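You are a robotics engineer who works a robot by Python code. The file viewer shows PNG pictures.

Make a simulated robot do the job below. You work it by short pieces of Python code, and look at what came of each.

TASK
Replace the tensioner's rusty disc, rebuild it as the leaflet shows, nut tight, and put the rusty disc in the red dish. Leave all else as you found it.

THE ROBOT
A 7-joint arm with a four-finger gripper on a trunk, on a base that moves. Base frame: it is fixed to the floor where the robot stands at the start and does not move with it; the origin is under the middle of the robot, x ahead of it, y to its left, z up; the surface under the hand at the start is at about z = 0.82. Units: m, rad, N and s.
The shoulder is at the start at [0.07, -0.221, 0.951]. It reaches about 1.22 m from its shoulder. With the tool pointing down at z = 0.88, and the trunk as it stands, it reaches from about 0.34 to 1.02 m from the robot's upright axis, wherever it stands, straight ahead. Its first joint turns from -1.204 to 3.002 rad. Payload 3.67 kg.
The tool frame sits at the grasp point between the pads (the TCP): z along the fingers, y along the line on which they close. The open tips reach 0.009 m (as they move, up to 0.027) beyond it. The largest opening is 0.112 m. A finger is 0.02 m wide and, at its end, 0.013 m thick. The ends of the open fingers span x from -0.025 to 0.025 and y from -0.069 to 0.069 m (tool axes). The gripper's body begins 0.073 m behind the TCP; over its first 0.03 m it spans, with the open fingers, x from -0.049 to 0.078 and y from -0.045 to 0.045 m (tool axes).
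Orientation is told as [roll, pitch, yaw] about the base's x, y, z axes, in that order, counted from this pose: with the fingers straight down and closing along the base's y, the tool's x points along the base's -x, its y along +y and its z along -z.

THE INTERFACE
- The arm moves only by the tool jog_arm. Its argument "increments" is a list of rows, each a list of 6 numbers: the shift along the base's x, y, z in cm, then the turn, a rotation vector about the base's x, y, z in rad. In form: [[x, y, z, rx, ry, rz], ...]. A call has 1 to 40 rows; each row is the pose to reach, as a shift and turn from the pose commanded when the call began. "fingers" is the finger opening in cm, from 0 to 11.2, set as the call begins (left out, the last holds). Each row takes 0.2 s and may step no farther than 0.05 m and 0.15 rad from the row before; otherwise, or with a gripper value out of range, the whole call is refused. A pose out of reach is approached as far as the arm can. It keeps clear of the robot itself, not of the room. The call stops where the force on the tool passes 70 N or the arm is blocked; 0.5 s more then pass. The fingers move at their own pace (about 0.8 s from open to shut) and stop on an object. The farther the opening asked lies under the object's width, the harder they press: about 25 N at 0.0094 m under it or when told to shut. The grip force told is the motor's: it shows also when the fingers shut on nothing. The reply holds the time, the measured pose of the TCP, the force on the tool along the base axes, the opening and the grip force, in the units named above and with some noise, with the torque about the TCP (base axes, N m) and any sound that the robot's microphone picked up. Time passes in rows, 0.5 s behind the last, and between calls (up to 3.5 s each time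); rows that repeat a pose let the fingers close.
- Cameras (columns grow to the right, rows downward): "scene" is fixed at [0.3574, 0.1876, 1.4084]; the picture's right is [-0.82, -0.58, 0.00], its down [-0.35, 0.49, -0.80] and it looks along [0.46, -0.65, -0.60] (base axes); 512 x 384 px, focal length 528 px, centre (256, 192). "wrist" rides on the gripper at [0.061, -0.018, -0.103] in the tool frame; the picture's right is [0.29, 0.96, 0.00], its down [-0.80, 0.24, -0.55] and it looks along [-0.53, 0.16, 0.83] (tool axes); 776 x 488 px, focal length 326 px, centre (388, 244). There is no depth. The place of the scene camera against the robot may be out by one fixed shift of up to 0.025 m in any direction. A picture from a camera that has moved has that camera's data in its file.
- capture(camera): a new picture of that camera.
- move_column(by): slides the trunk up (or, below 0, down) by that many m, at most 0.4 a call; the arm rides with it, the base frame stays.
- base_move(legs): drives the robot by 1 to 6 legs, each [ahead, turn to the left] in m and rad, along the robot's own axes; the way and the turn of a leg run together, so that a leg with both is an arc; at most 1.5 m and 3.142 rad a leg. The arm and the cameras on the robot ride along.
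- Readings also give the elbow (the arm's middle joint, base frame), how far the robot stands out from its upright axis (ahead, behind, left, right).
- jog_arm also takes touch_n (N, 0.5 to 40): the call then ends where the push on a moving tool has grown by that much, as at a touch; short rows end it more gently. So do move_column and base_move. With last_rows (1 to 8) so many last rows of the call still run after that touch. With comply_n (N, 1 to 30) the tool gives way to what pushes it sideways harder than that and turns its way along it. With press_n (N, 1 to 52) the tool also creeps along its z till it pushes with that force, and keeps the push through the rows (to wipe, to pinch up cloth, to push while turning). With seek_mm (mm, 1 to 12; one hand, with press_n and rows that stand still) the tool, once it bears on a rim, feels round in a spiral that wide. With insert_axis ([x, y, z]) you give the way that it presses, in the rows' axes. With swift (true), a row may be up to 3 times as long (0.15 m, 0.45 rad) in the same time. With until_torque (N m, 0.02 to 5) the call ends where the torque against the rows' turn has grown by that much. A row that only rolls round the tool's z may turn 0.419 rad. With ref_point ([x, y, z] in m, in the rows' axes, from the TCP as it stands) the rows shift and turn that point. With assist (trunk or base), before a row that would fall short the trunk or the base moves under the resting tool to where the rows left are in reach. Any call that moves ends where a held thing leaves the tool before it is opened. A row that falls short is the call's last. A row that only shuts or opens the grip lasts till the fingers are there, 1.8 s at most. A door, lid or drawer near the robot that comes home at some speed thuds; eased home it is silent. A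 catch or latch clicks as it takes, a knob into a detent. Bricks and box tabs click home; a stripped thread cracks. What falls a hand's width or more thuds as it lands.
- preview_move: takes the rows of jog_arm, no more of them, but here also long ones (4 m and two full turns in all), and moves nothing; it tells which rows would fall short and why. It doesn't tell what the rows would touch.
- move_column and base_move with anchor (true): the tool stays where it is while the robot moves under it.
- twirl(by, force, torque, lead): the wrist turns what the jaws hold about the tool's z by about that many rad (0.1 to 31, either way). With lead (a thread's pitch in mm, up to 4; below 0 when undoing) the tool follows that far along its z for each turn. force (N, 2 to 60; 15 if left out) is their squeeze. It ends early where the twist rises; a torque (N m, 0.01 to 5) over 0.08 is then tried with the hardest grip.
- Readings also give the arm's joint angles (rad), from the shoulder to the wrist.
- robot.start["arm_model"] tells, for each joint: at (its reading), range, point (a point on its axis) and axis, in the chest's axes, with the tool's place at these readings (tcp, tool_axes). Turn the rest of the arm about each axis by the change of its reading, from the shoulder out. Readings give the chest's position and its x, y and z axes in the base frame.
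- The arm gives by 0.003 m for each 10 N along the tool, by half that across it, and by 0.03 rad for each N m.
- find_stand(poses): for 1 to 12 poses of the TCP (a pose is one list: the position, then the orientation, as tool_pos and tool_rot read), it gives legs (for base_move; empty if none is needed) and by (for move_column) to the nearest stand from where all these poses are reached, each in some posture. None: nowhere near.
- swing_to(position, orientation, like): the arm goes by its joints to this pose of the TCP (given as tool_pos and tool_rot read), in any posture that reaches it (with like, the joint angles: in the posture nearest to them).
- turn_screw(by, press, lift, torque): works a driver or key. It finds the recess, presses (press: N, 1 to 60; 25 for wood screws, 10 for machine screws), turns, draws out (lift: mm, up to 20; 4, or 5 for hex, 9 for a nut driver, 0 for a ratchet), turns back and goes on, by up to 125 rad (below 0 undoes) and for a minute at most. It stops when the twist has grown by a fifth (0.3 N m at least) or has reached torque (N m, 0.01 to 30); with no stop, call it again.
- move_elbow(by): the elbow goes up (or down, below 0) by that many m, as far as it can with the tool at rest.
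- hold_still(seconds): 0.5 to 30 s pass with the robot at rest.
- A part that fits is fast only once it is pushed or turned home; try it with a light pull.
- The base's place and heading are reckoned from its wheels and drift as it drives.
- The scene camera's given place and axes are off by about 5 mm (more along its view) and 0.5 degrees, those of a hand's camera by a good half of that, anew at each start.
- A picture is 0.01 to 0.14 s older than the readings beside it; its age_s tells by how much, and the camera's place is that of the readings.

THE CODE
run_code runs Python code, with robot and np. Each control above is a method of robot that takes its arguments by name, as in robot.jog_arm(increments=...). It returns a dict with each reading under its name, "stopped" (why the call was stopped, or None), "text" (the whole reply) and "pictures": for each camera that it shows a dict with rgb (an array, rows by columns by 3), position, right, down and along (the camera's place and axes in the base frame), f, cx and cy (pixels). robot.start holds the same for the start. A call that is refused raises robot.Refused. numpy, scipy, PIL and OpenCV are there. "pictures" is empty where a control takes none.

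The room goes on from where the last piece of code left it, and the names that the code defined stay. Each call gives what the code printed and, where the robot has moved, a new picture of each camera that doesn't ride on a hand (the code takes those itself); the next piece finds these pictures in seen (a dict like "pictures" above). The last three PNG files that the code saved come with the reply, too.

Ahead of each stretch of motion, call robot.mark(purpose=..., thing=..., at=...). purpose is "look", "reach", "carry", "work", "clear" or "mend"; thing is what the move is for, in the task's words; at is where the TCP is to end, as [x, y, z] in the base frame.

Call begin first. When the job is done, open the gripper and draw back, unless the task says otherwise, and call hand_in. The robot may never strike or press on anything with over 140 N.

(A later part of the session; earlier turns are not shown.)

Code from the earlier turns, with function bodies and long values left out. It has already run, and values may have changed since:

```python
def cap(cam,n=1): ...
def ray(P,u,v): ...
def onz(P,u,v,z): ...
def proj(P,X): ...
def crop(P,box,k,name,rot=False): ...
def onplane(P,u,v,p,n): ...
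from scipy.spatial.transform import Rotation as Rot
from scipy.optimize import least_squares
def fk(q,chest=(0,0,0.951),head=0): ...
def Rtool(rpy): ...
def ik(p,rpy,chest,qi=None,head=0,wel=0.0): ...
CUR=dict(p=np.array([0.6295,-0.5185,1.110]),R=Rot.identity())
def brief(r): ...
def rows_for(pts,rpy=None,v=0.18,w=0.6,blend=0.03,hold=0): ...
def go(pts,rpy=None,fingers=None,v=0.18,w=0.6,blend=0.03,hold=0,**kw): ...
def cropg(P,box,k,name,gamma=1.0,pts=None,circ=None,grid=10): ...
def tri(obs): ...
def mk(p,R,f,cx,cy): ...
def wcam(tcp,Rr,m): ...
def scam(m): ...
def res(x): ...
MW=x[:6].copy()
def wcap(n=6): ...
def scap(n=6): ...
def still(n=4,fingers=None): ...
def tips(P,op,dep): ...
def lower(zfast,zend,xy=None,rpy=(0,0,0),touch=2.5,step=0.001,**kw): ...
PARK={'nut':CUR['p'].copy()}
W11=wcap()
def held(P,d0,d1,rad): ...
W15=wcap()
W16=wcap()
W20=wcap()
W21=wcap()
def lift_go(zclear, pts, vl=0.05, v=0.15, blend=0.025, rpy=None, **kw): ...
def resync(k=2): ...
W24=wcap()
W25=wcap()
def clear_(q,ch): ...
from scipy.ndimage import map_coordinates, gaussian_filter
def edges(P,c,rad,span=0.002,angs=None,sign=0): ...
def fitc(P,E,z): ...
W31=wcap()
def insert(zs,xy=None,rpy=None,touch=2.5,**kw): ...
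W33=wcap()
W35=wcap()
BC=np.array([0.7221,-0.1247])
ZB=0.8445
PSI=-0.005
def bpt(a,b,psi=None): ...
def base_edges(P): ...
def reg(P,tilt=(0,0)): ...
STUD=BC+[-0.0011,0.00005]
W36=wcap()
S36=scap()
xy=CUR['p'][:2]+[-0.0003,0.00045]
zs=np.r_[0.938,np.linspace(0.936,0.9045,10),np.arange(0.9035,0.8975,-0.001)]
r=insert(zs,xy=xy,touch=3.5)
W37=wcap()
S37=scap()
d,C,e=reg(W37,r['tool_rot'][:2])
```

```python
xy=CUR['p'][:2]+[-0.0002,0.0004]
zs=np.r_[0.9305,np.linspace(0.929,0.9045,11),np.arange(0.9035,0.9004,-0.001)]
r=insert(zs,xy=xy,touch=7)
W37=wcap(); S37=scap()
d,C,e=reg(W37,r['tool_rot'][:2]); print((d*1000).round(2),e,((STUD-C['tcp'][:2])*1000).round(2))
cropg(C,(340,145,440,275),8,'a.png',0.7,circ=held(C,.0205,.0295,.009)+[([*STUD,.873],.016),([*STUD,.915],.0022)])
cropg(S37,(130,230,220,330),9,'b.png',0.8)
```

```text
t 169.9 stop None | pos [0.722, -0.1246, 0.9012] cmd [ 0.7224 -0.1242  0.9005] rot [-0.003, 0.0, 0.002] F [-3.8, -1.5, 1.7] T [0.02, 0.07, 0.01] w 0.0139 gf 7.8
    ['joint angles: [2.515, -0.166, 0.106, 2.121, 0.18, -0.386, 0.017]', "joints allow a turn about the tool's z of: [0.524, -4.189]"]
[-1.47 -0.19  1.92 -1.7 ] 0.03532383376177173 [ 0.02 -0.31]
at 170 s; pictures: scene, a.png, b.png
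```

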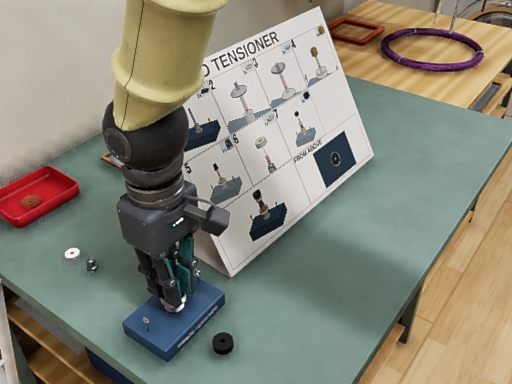

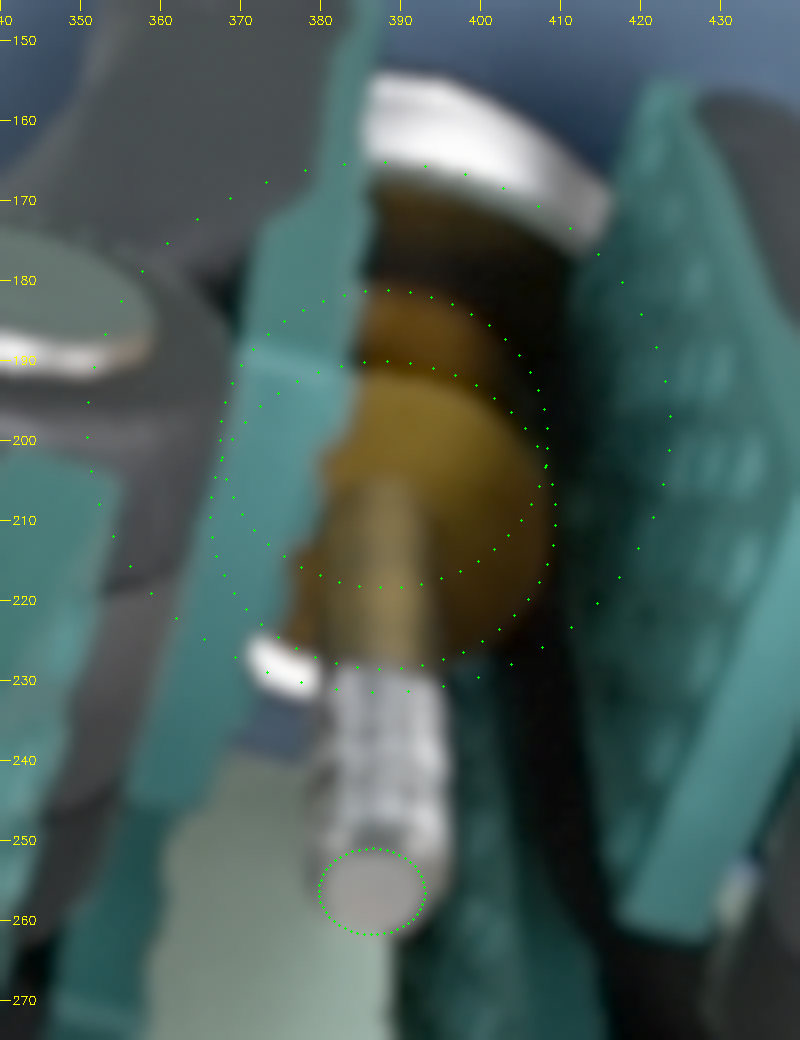

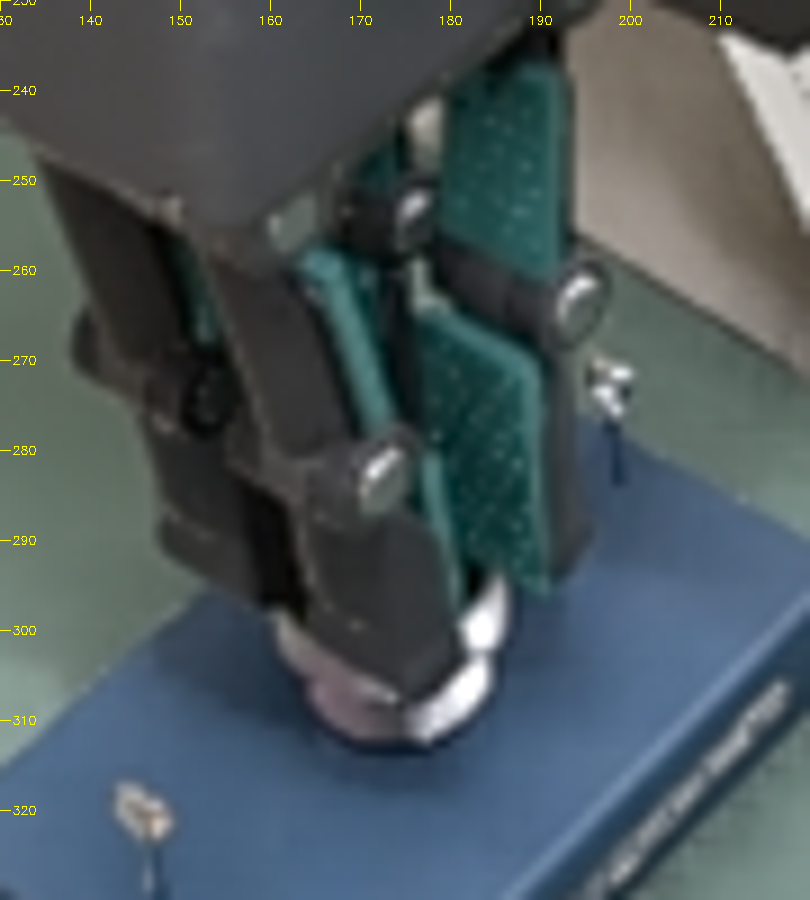

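```python
robot.mark(purpose='clear',thing="brass spacer",at=[0.7222,-0.1245,0.95])
r=still(1,2.8); resync()
W38=wcap(); d,C,e=reg(W38,r['tool_rot'][:2]); print((d*1000).round(2),e,((STUD-C['tcp'][:2])*1000).round(2))
cropg(C,(340,145,440,275),8,'a.png',0.7,circ=[([*STUD,.881],.009),([*STUD,.873],.016),([*STUD,.915],.0022)])
ps=PARK['spring']+[0.0003,0,0.0012]
robot.mark(purpose='reach',thing="spring",at=ps.round(4).tolist())
r=go([[*CUR['p'][:2],0.968],[ps[0],ps[1],0.955],ps],v=0.15,blend=0.04)
W39=wcap(); S39=scap()
cropg(W39,(340,135,440,245),8,'b.png',0.7,circ=[(W39['tcp']-[0,0,.0107],.007),(W39['tcp']-[0,0,.0287],.0085)])
cropg(S39,(145,252,200,320),12,'c.png',0.8,circ=[([.7223,-.1245,.880],.009),([.7223,-.1245,.872],.016)])
```

```text
t 170.9 stop None | pos [0.7222, -0.125, 0.9009] cmd [ 0.7224 -0.1242  0.9005] rot [-0.001, 0.0, 0.002] F [0.1, -0.3, -0.9] T [-0.02, 0.03, 0.02] w 0.0276 gf 0.0
    ['mean force: [-0.11, 0.11, -0.15]', 'joint angles: [2.515, -0.164, 0.106, 2.122, 0.178, -0.382, 0.017]', "joints allow a turn about the tool's z of: [0.524, -4.189]"]
resync [0.001  0.0007 0.001  0.0004]
[-1.17 -0.61  0.74 -1.05] 0.045092199211414774 [-0.28  0.11]
t 174.0 stop None | pos [0.8938, -0.1242, 0.8494] cmd [ 0.8933 -0.125   0.8492] rot [-0.001, 0.0, 0.002] F [-0.5, -0.1, 0.7] T [0.02, 0.01, 0.03] w 0.0276 gf 0.0
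    ['joint angles: [2.248, -0.161, 0.033, 1.67, 0.133, -0.574, 0.035]', "joints allow a turn about the tool's z of: [0.873, -4.014]"]
at 174 s; pictures: scene, a.png, b.png, c.png
```

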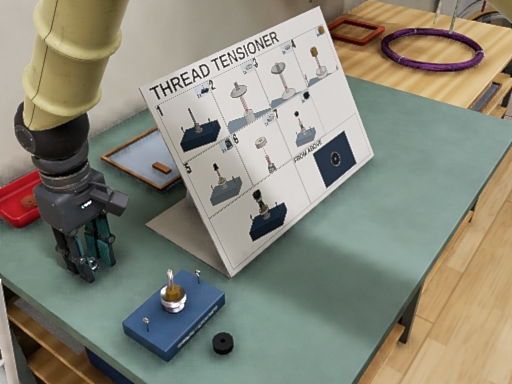

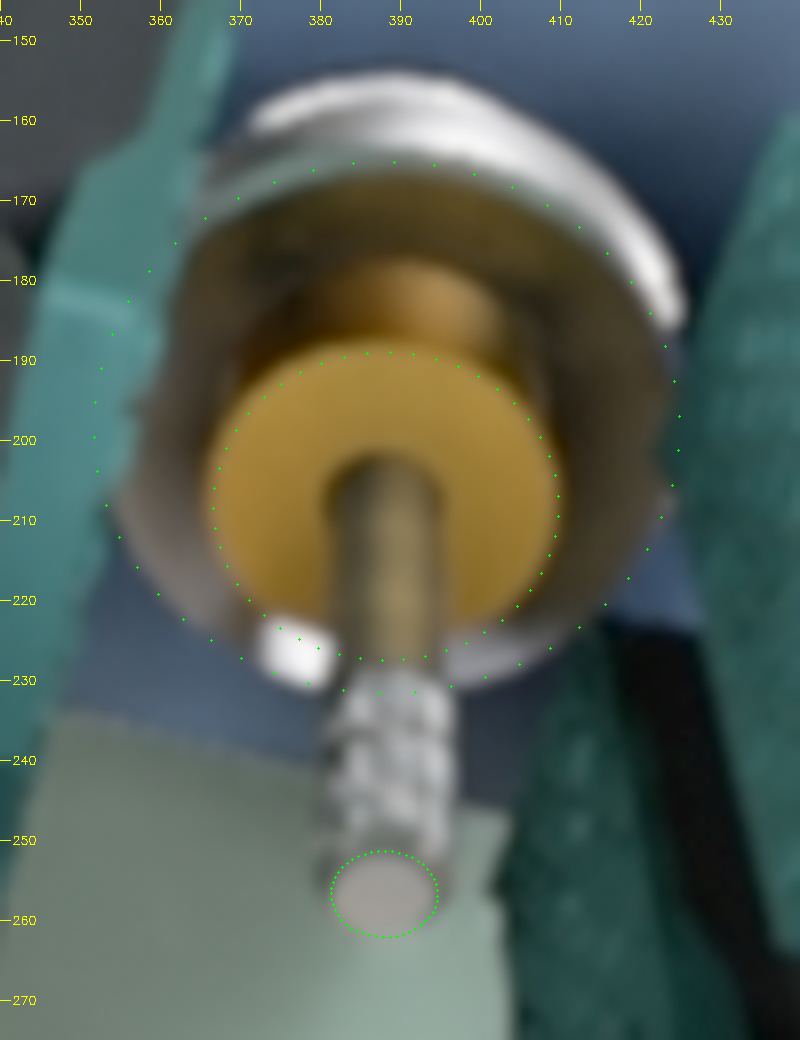

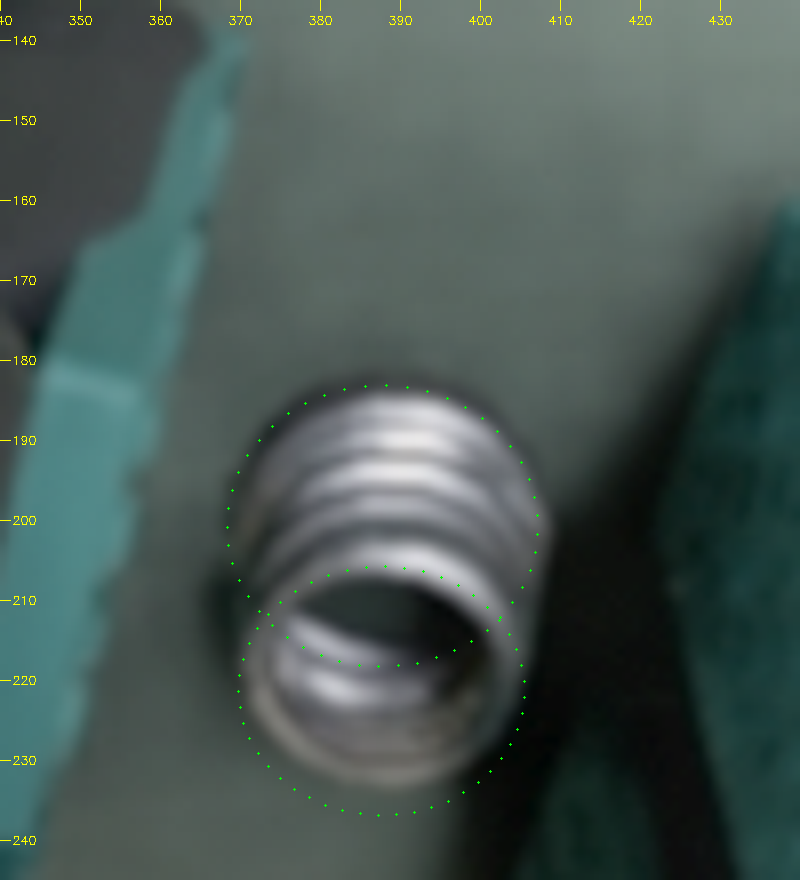

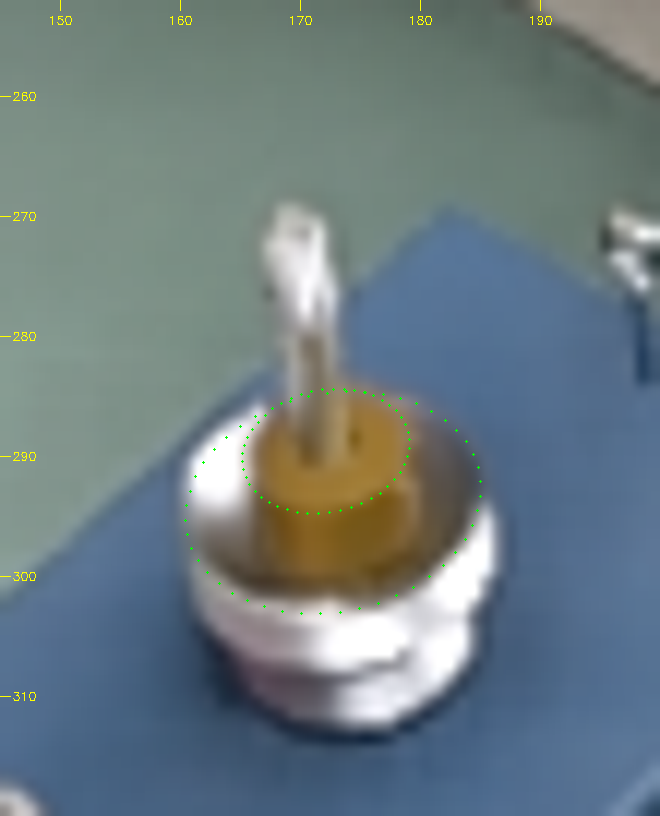

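```python
r=go(CUR['p']+[-0.0005,0,0],fingers=1.0,hold=3)
assert 0.012<r['grip_width']<0.017 and r['gripper_force']>4
AXY=np.array([0.7221,-0.1245])
robot.mark(purpose='carry',thing="spring",at=[0.7221,-0.1245,0.909])
r=go([[*CUR['p'][:2],0.965],[*AXY,0.968],[*AXY,0.947]],v=0.14,blend=0.04)
W40=wcap(); S40=scap()
d,C,e=reg(W40,r['tool_rot'][:2]); print((d*1000).round(2),e,((STUD-C['tcp'][:2])*1000).round(2))
cropg(C,(340,125,440,255),8,'a.png',0.7,circ=[(C['tcp']-[0,0,.0107],.007),(C['tcp']-[0,0,.0287],.0085),([*STUD,.881],.009)])
```

```text
t 175.1 stop None | pos [0.893, -0.1261, 0.8499] cmd [ 0.8928 -0.125   0.8492] rot [-0.001, 0.0, 0.002] F [0.0, 0.2, 0.0] T [-0.01, 0.03, -0.02] w 0.0134 gf 9.6
    ['mean force: [-0.14, 0.08, 0.0]', 'joint angles: [2.248, -0.159, 0.033, 1.672, 0.133, -0.572, 0.033]', "joints allow a turn about the tool's z of: [0.873, -4.014]"]
t 178.1 stop None | pos [0.7207, -0.1249, 0.9457] cmd [ 0.7221 -0.1245  0.947 ] rot [-0.001, 0.0, 0.002] F [-0.6, 0.3, 0.1] T [0.07, 0.01, -0.04] w 0.0134 gf 9.3
    ['joint angles: [2.597, -0.159, 0.112, 2.129, 0.169, -0.459, 0.026]', "joints allow a turn about the tool's z of: [0.349, -4.189]"]
[-2.4  -0.22 -1.37 -1.43] 0.03633833493492736 [1.3  0.07]
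at 178 s; pictures: scene, a.png
```

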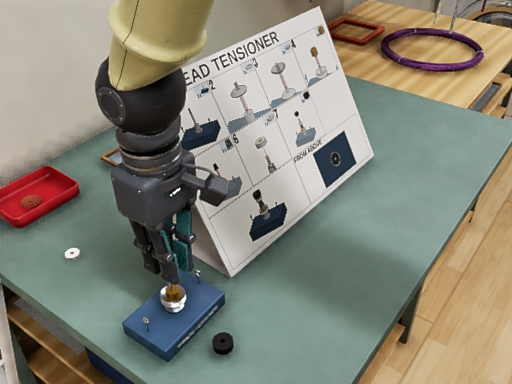

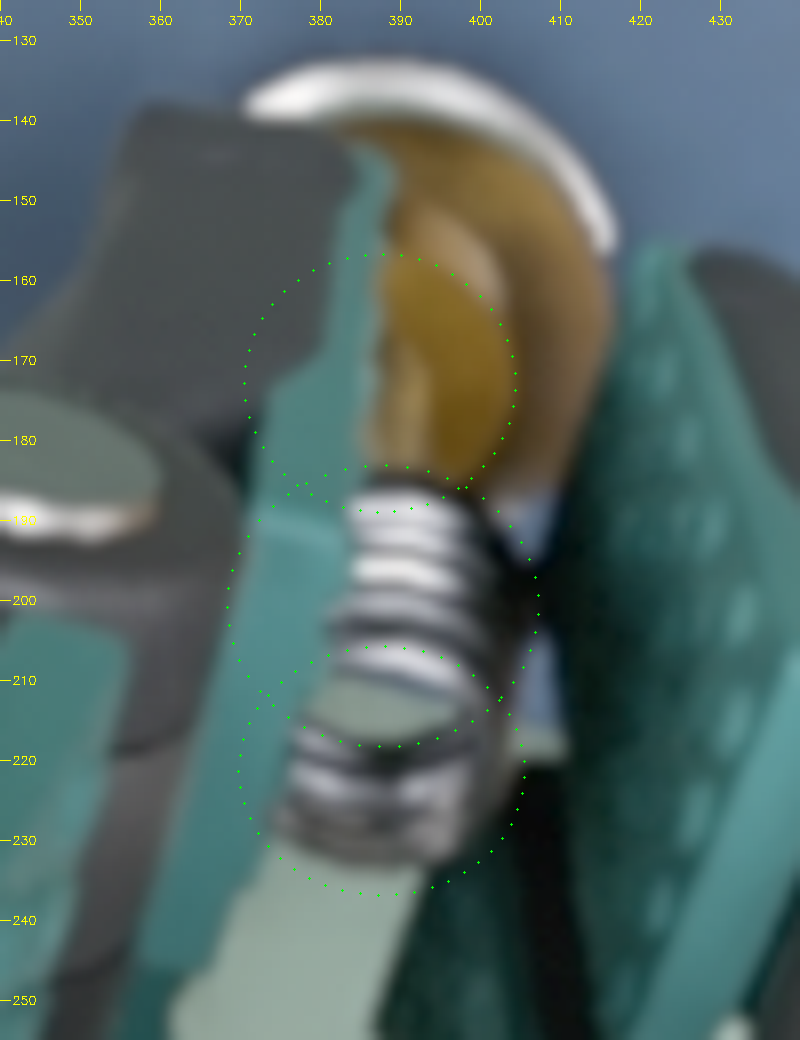

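```python
CUR['p'][2]-=0.0007
xy=CUR['p'][:2]+[0.0009,0.0]
zs=np.r_[0.9455,0.944,0.9425,0.9405,np.linspace(0.938,0.9125,9),np.arange(0.9115,0.9064,-0.001)]
r=insert(zs,xy=xy,touch=4)
W41=wcap(); S41=scap()
d,C,e=reg(W41,r['tool_rot'][:2]); print((d*1000).round(2),e,((STUD-C['tcp'][:2])*1000).round(2))
cropg(C,(340,145,440,275),8,'a.png',0.7,circ=[(C['tcp']-[0,0,.0107],.007),([*STUD,.881],.009),([*STUD,.915],.0022)])
```

```text
t 182.4 stop stopped in row 19: the force on the tool changed by as much as was asked; the commanded pose now lies on the row's line, as far along as the tool got | pos [0.7224, -0.1245, 0.9091] cmd [ 0.723  -0.1245  0.9091] rot [-0.001, 0.0, 0.002] F [-0.2, -0.6, 0.7] T [-0.04, 0.01, -0.03] w 0.0132 gf 8.8
    ['joint angles: [2.531, -0.161, 0.108, 2.122, 0.171, -0.398, 0.024]', "joints allow a turn about the tool's z of: [0.524, -4.189]", "stopped in row 19: the force on the tool changed by as much as was asked; the commanded pose now lies on the row's line, as far along as the tool got"]
[-1.49 -0.16  1.52 -2.1 ] 0.02880975521759102 [-0.51  0.01]
at 182 s; pictures: scene, a.png
```

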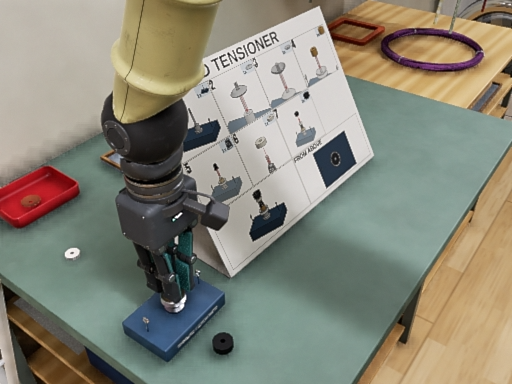

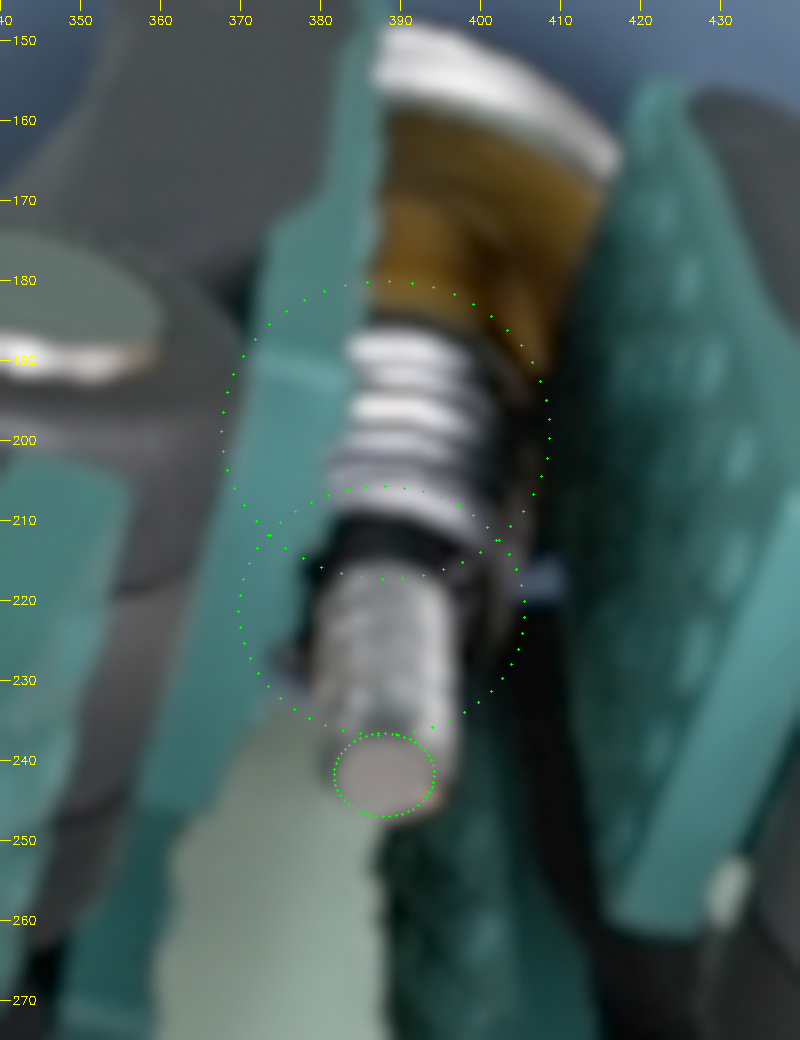

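```python
robot.mark(purpose='clear',thing="spring",at=[0.723,-0.1245,0.95])
r=still(1,3.2); resync()
pw=PARK['washer']+[-0.0003,0,0.0008]
robot.mark(purpose='reach',thing="white washer",at=pw.round(4).tolist())
r=go([[*CUR['p'][:2],0.968],[pw[0],pw[1],0.95],pw],v=0.16,blend=0.04)
W42=wcap(); S42=scap()
E=edges(W42,pw-[0,0,.022],.011,sign=-1); fc=fitc(W42,E,pw[2]-.022); print(fc,pw)
cropg(W42,(340,135,440,245),8,'b.png',0.9,circ=held(W42,.022,.028,.011))
cropg(S42,(145,252,200,320),12,'c.png',0.8,circ=[([.7223,-.1245,.899],.006),([.7223,-.1245,.882],.008)])
```

```text
t 183.1 stop None | pos [0.7226, -0.1238, 0.9103] cmd [ 0.723  -0.1245  0.9091] rot [-0.001, 0.0, 0.002] F [0.6, 0.3, 0.7] T [0.02, 0.01, -0.02] w 0.0315 gf 0.1
    ['mean force: [0.09, -0.34, 0.13]', 'joint angles: [2.531, -0.162, 0.11, 2.124, 0.171, -0.396, 0.026]', "joints allow a turn about the tool's z of: [0.524, -4.189]"]
resync [0.0012 0.     0.0007 0.0012]
t 186.2 stop None | pos [0.939, -0.124, 0.8494] cmd [ 0.9397 -0.125   0.8489] rot [-0.001, 0.0, 0.002] F [0.7, -0.4, 0.0] T [0.0, 0.02, 0.04] w 0.0315 gf 0.1
    ['joint angles: [2.19, -0.154, 0.021, 1.534, 0.115, -0.653, 0.045]', "joints allow a turn about the tool's z of: [1.047, -3.84]"]
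(array([ 0.9392 , -0.12604,  0.011  ]), 0.04) [ 0.9397 -0.125   0.8489]
at 186 s; pictures: scene, b.png, c.png
```

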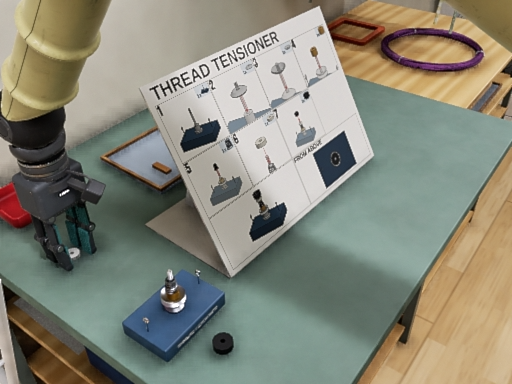

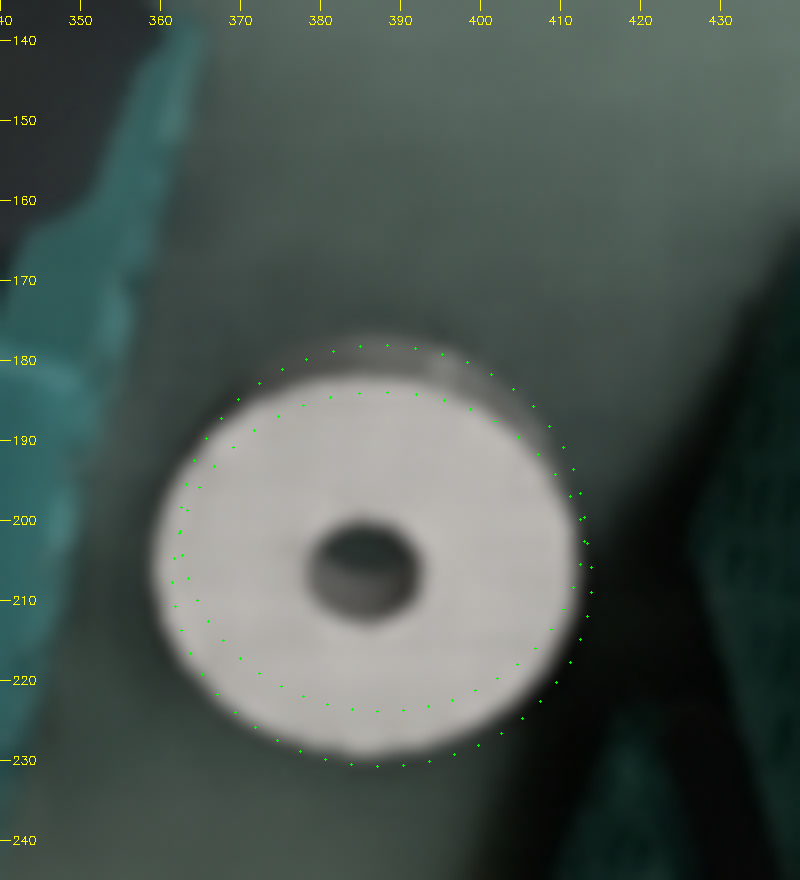

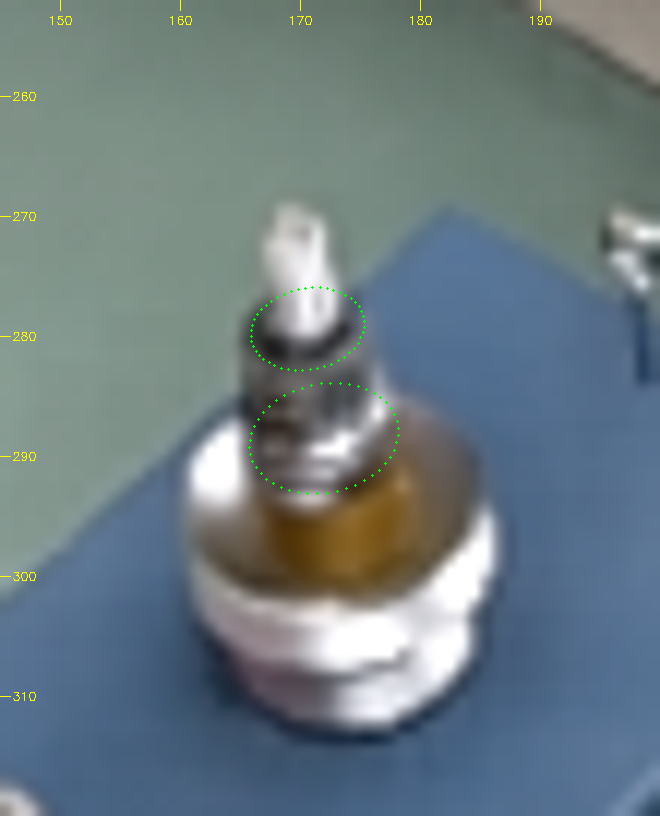

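```python
r=go(CUR['p']+[-0.0005,-0.001,0],fingers=1.45,hold=3)
assert 0.016<r['grip_width']<0.021 and r['gripper_force']>4
AXY=np.array([0.7225,-0.1245])
robot.mark(purpose='carry',thing="white washer",at=[0.7225,-0.1245,0.927])
r=go([[*CUR['p'][:2],0.96],[*AXY,0.968],[*AXY,0.946]],v=0.15,blend=0.04)
W43=wcap(); S43=scap()
d,C,e=reg(W43,r['tool_rot'][:2]); print((d*1000).round(2),e,((STUD-C['tcp'][:2])*1000).round(2))
E=edges(W43,W43['tcp']-[0,0,.022],.0032,span=.0012,sign=1); fc=fitc(W43,E,W43['tcp'][2]-.022); print(fc,((fc[0][:2]-W43['tcp'][:2])*1000).round(2))
cropg(C,(340,125,440,245),9,'a.png',0.8,circ=held(C,.022,.022,.011)+[([*STUD,.915],.0022)])
```

```text
t 187.0 stop None | pos [0.9382, -0.1256, 0.8512] cmd [ 0.9392 -0.126   0.8489] rot [-0.001, 0.0, 0.002] F [0.5, -0.1, 0.0] T [0.0, 0.01, 0.0] w 0.018 gf 7.1
    ['mean force: [0.08, -0.2, -0.07]', 'joint angles: [2.19, -0.152, 0.019, 1.536, 0.115, -0.653, 0.044]', "joints allow a turn about the tool's z of: [1.047, -3.84]"]
t 190.1 stop None | pos [0.7215, -0.1243, 0.9463] cmd [ 0.7225 -0.1245  0.946 ] rot [-0.001, 0.0, 0.002] F [-0.7, 0.0, 0.2] T [-0.01, -0.02, 0.0] w 0.018 gf 6.5
    ['joint angles: [2.595, -0.155, 0.113, 2.124, 0.161, -0.461, 0.035]', "joints allow a turn about the tool's z of: [0.349, -4.189]"]
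[-1.08  0.51  0.1  -1.34] 0.02719419188765282 [-0.42 -0.66]
(array([ 0.72201, -0.12488,  0.00306]), 0.02) [-0.49 -0.38]
at 190 s; pictures: scene, a.png
```

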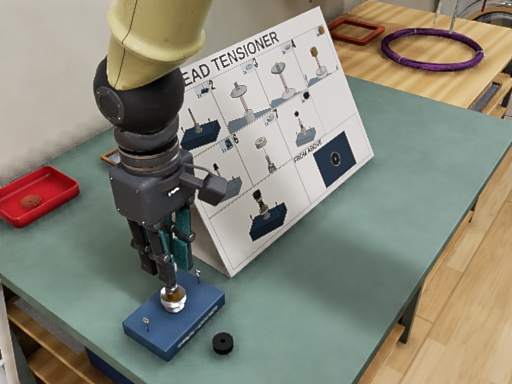

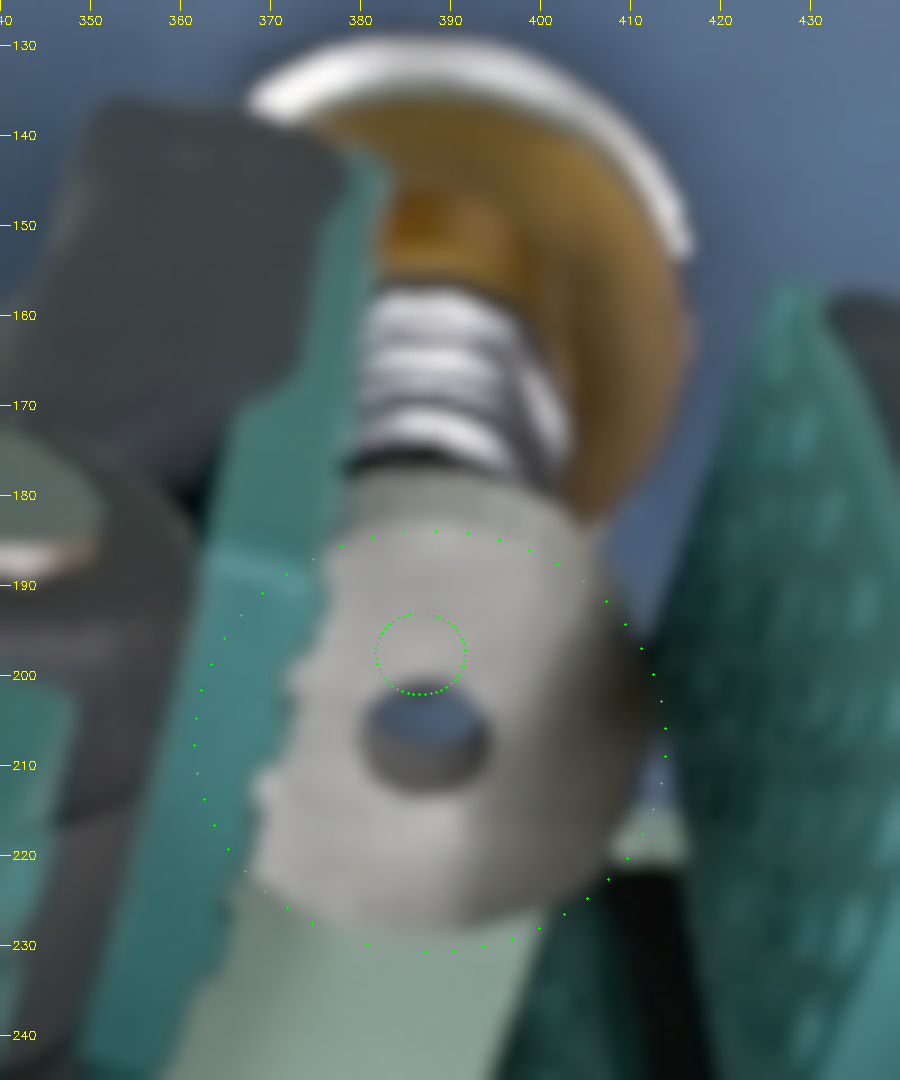

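```python
xy=CUR['p'][:2]+[-0.0002,-0.0003]
zs=np.r_[0.945,0.9437,0.9424,0.941,0.939,0.937,0.935,0.933,0.9315,np.arange(0.9305,0.9254,-0.001)]
r=insert(zs,xy=xy,touch=4)
W44=wcap(); S44=scap()
d,C,e=reg(W44,r['tool_rot'][:2]); print((d*1000).round(2),e,((STUD-C['tcp'][:2])*1000).round(2))
cropg(C,(340,135,440,245),9,'a.png',0.8,circ=[([*STUD,.905],.011),([*STUD,.915],.0022)])
```

```text
t 193.2 stop stopped in row 13: the force on the tool changed by as much as was asked; the commanded pose now lies on the row's line, as far along as the tool got | pos [0.723, -0.1247, 0.9311] cmd [ 0.7223 -0.1248  0.9311] rot [-0.001, 0.0, 0.002] F [-1.0, 0.4, 1.5] T [0.02, 0.0, 0.01] w 0.018 gf 6.8
    ['joint angles: [2.567, -0.155, 0.112, 2.124, 0.161, -0.435, 0.033]', "joints allow a turn about the tool's z of: [0.524, -4.189]", "stopped in row 13: the force on the tool changed by as much as was asked; the commanded pose now lies on the row's line, as far along as the tool got"]
[-1.25 -0.01  0.06 -1.58] 0.023766779691340723 [-0.05  0.16]
at 193 s; pictures: scene, a.png
```

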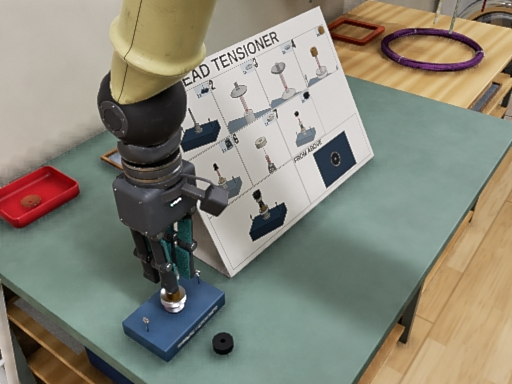

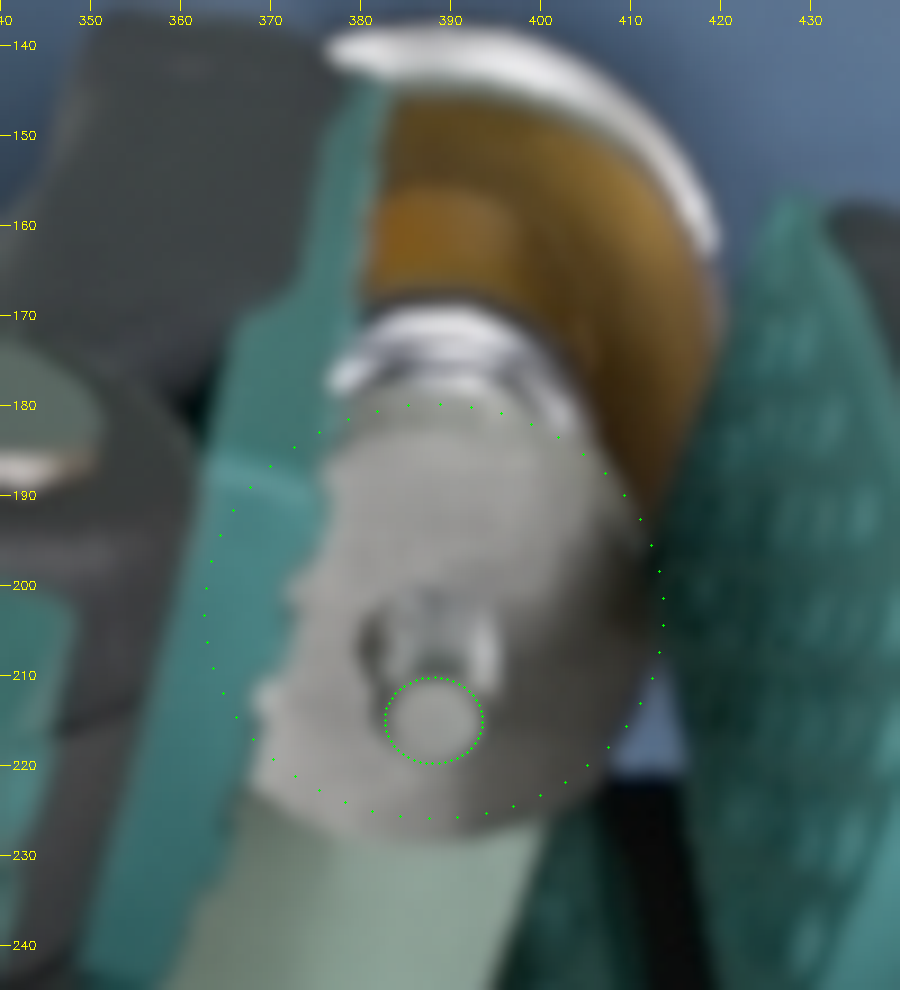

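```python
robot.mark(purpose='clear',thing="white washer",at=[0.7223,-0.1248,0.96])
r=still(1,3.7); resync()
W45=wcap()
d,C,e=reg(W45,r['tool_rot'][:2]); print((d*1000).round(2),e,((STUD-C['tcp'][:2])*1000).round(2))
cropg(C,(340,135,440,245),9,'a.png',0.8,circ=[([*STUD,.905],.011),([*STUD,.915],.0022)])
d,C,e=reg(W11,(.002,0))
cropg(C,(340,135,440,245),9,'b.png',0.8,circ=[([*STUD,.905],.011),([*STUD,.915],.0022)])
```

```text
t 193.8 stop None | pos [0.7232, -0.125, 0.9308] cmd [ 0.7223 -0.1248  0.9311] rot [-0.002, 0.002, 0.0] F [0.3, 0.0, -0.4] T [0.01, -0.01, -0.03] w 0.0362 gf 0.0
    ['mean force: [-0.34, 0.52, 0.21]', 'joint angles: [2.567, -0.155, 0.112, 2.124, 0.161, -0.435, 0.033]', "joints allow a turn about the tool's z of: [0.524, -4.189]"]
resync [-0.0013  0.     -0.0013 -0.0003]
[-0.91 -0.12  0.48 -1.8 ] 0.026625468775829525 [-0.39  0.27]
at 194 s; pictures: scene, a.png, b.png
```

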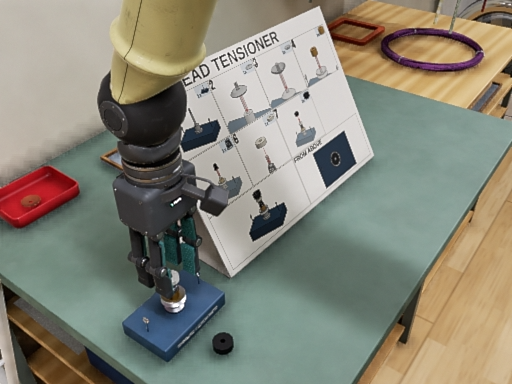

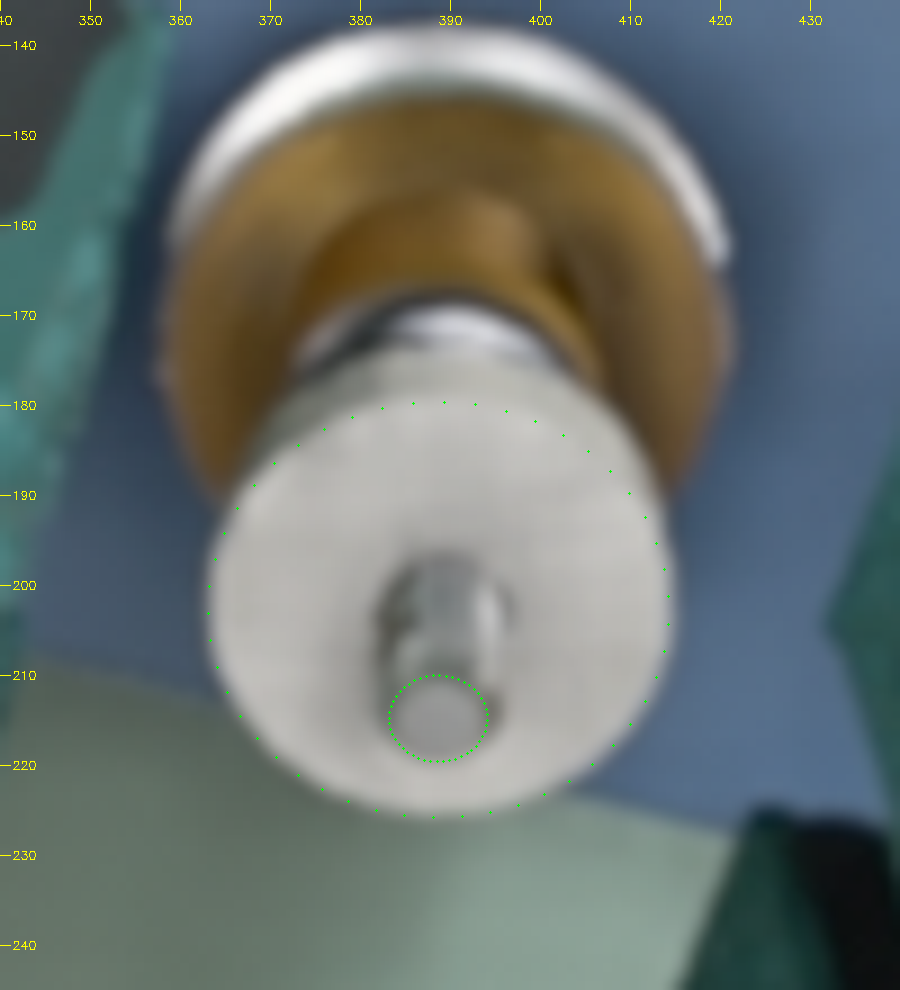

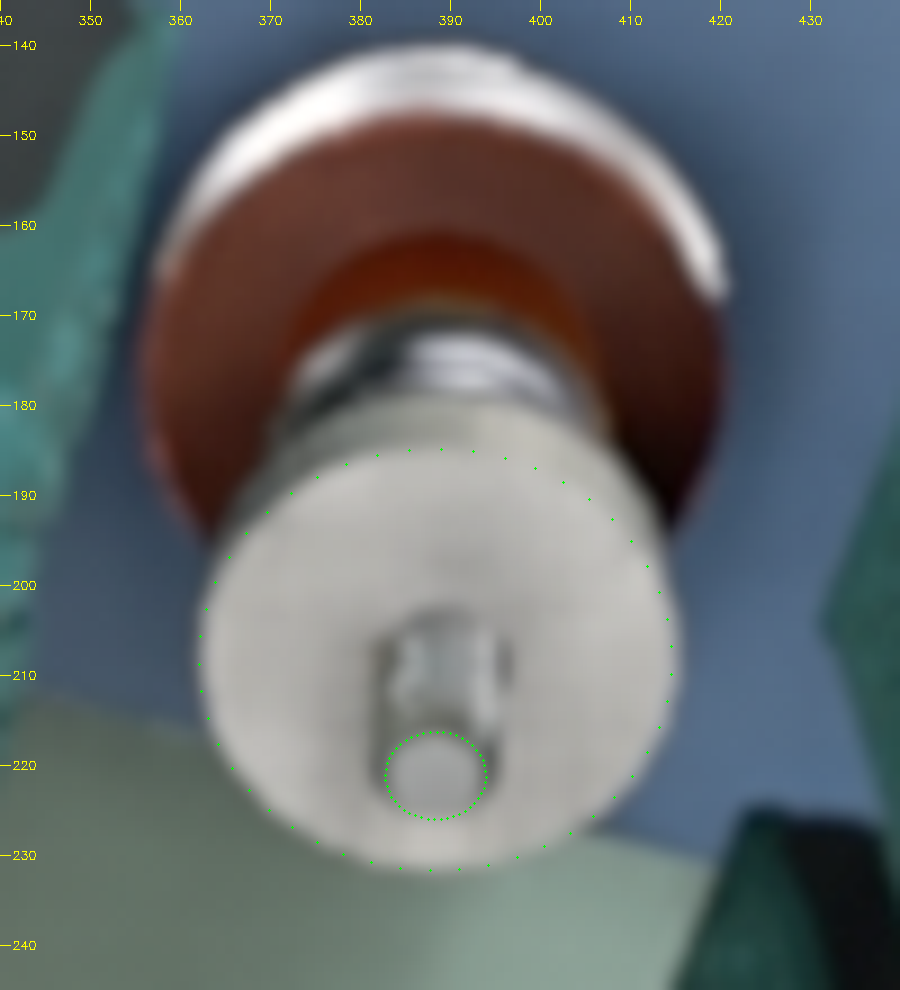

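```python
pn=PARK['nut']+[0,0.0005,0.0002]
robot.mark(purpose='reach',thing="tensioner's nut",at=pn.round(4).tolist())
r=go([[*CUR['p'][:2],0.962],[pn[0],pn[1],0.962],pn],v=0.13,blend=0.03)
W46=wcap(); S46=scap()
E=edges(W46,pn-[0,0,.0164],.003,span=.0018,sign=1); fc=fitc(W46,E,pn[2]-.0164); print(fc,pn)
cropg(W46,(335,150,445,260),8,'b.png',0.5,circ=held(W46,.0164,.0164,.013)+held(W46,.0164,.0164,.003))
cropg(S46,(145,252,200,320),12,'c.png',0.9)
```

```text
t 196.3 stop None | pos [0.6391, -0.1241, 0.8508] cmd [ 0.64   -0.1245  0.8512] rot [-0.002, 0.002, 0.0] F [-0.5, -0.2, -0.2] T [-0.01, 0.0, -0.03] w 0.0362 gf 0.0
    ['joint angles: [2.471, -0.159, 0.148, 2.295, 0.176, -0.166, 0.042]', "joints allow a turn about the tool's z of: [1.047, -4.363]"]
(array([ 0.6413 , -0.12531,  0.00324]), 0.05) [ 0.64   -0.1245  0.8512]
at 196 s; pictures: scene, b.png, c.png
```

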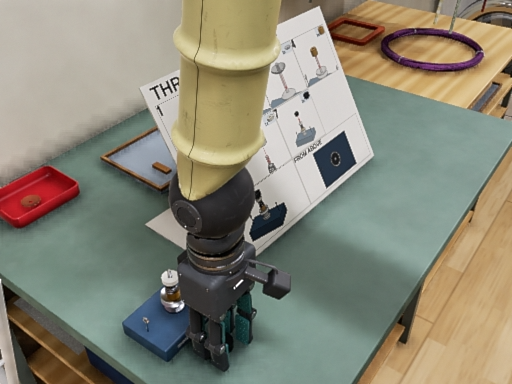

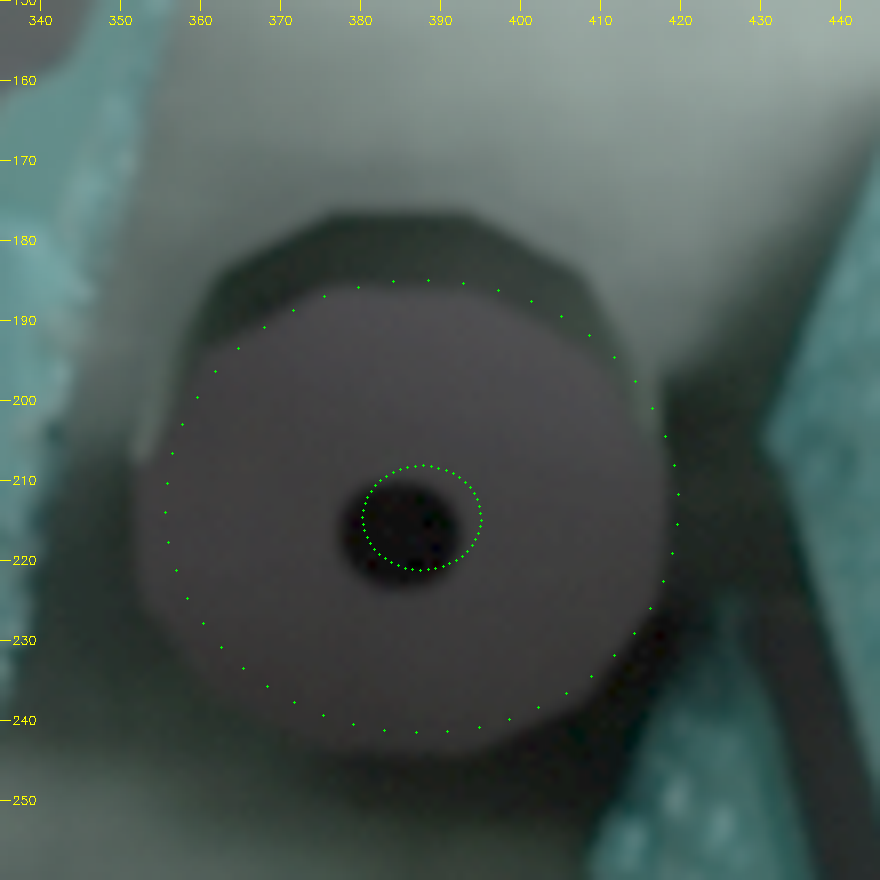

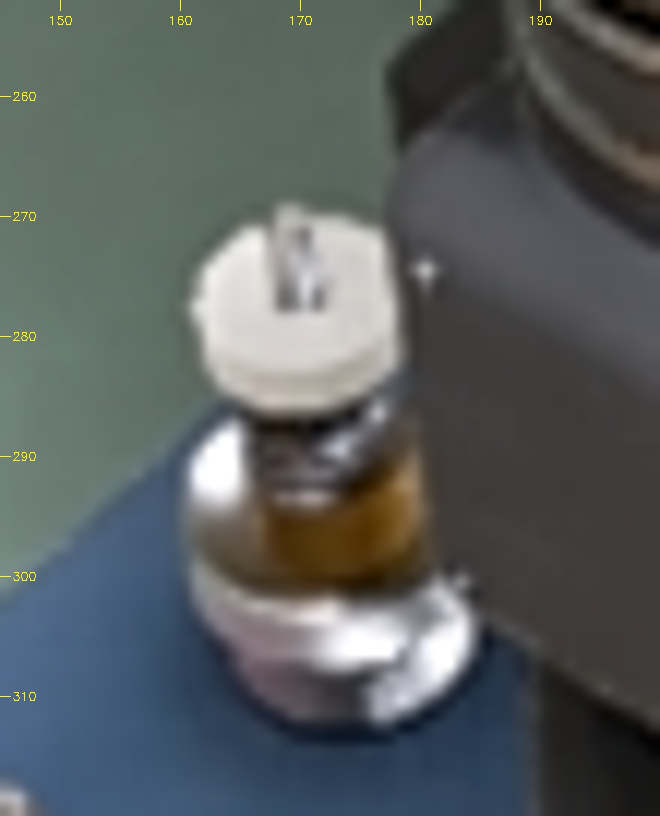

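```python
r=go(CUR['p']+[0.0011,-0.0008,0.0002],fingers=1.8,hold=3)
assert 0.021<r['grip_width']<0.027 and r['gripper_force']>4
AXY=np.array([0.7223,-0.1246])
robot.mark(purpose='carry',thing="tensioner's nut",at=[0.7223,-0.1246,0.939])
r=go([[*CUR['p'][:2],0.97],[*AXY,0.97],[*AXY,0.948]],v=0.12,blend=0.03)
W47=wcap(); S47=scap()
d,C,e=reg(W47,r['tool_rot'][:2]); print((d*1000).round(2),e,((STUD-C['tcp'][:2])*1000).round(2))
E=edges(W47,W47['tcp']-[0,0,.0164],.003,span=.0012,sign=1); fc=fitc(W47,E,W47['tcp'][2]-.0164); print(fc,((fc[0][:2]-W47['tcp'][:2])*1000).round(2))
cropg(C,(335,125,445,255),8,'a.png',0.6,circ=held(C,.0164,.0164,.013)+held(C,.0164,.0164,.003)+[([*STUD,.905],.011)])
```

```text
t 197.1 stop None | pos [0.6404, -0.1256, 0.8519] cmd [ 0.6411 -0.1253  0.8514] rot [-0.002, 0.002, 0.0] F [-0.1, 0.5, 0.4] T [0.02, 0.0, 0.02] w 0.0245 gf 15.2
    ['mean force: [-0.4, -0.2, 0.36]', 'joint angles: [2.471, -0.157, 0.147, 2.295, 0.175, -0.168, 0.04]', "joints allow a turn about the tool's z of: [1.047, -4.363]"]
t 199.8 stop None | pos [0.7227, -0.1254, 0.9495] cmd [ 0.7223 -0.1246  0.948 ] rot [-0.002, 0.002, 0.0] F [0.4, 0.3, 0.8] T [0.01, 0.02, -0.02] w 0.0245 gf 14.6
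    ['joint angles: [2.601, -0.148, 0.117, 2.124, 0.145, -0.468, 0.047]', "joints allow a turn about the tool's z of: [0.349, -4.189]"]
[-1.13 -0.15  0.98 -1.77] 0.02873073825377867 [-0.17  0.1 ]
(array([ 0.7227 , -0.12495,  0.00313]), 0.05) [ 0.4  -0.35]
at 200 s; pictures: scene, a.png
```

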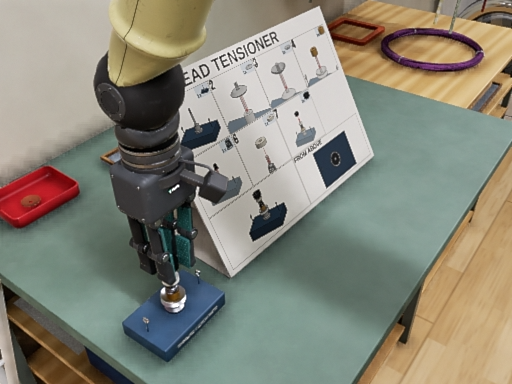

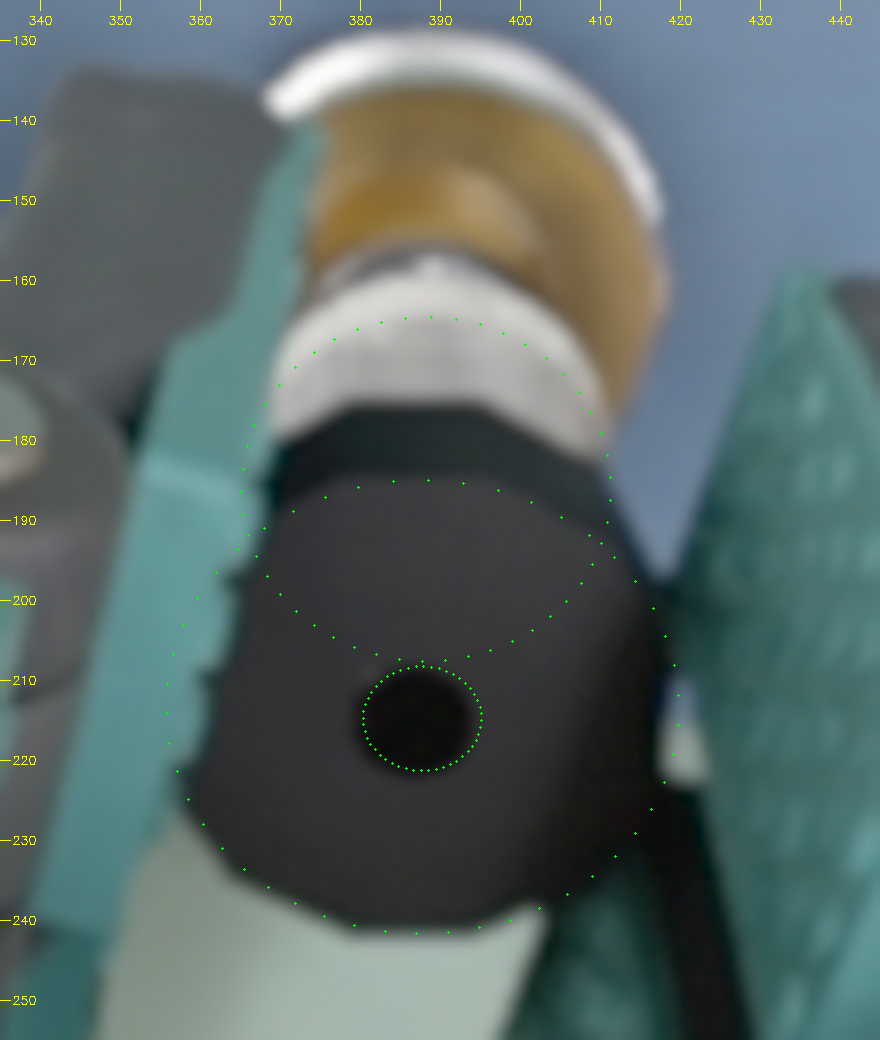

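```python
xy=CUR['p'][:2]+[-0.0004,0.00045]
zs=np.arange(0.9472,0.9345,-0.001)
r=insert(zs,xy=xy,touch=4.5)
W48=wcap(); S48=scap()
d,C,e=reg(W48,r['tool_rot'][:2]); print((d*1000).round(2),e,((STUD-C['tcp'][:2])*1000).round(2))
cropg(C,(335,125,445,255),8,'a.png',0.6,circ=held(C,.0164,.0164,.013)+[([*STUD,.905],.011),([*STUD,.915],.0022)])
cropg(S48,(130,230,220,330),9,'b.png',0.8)
```

```text
t 202.1 stop stopped in row 9: the force on the tool changed by as much as was asked; the commanded pose now lies on the row's line, as far along as the tool got | pos [0.7205, -0.1239, 0.9409] cmd [ 0.7219 -0.1242  0.9409] rot [-0.002, 0.002, 0.0] F [-1.3, -0.3, 0.8] T [-0.03, 0.0, -0.02] w 0.024 gf 14.6
    ['joint angles: [2.587, -0.15, 0.117, 2.126, 0.145, -0.452, 0.049]', "joints allow a turn about the tool's z of: [0.524, -4.189]", "stopped in row 9: the force on the tool changed by as much as was asked; the commanded pose now lies on the row's line, as far along as the tool got"]
[-1.82 -0.28  0.52 -1.8 ] 0.02436835492410777 [ 0.92 -0.22]
at 202 s; pictures: scene, a.png, b.png
```

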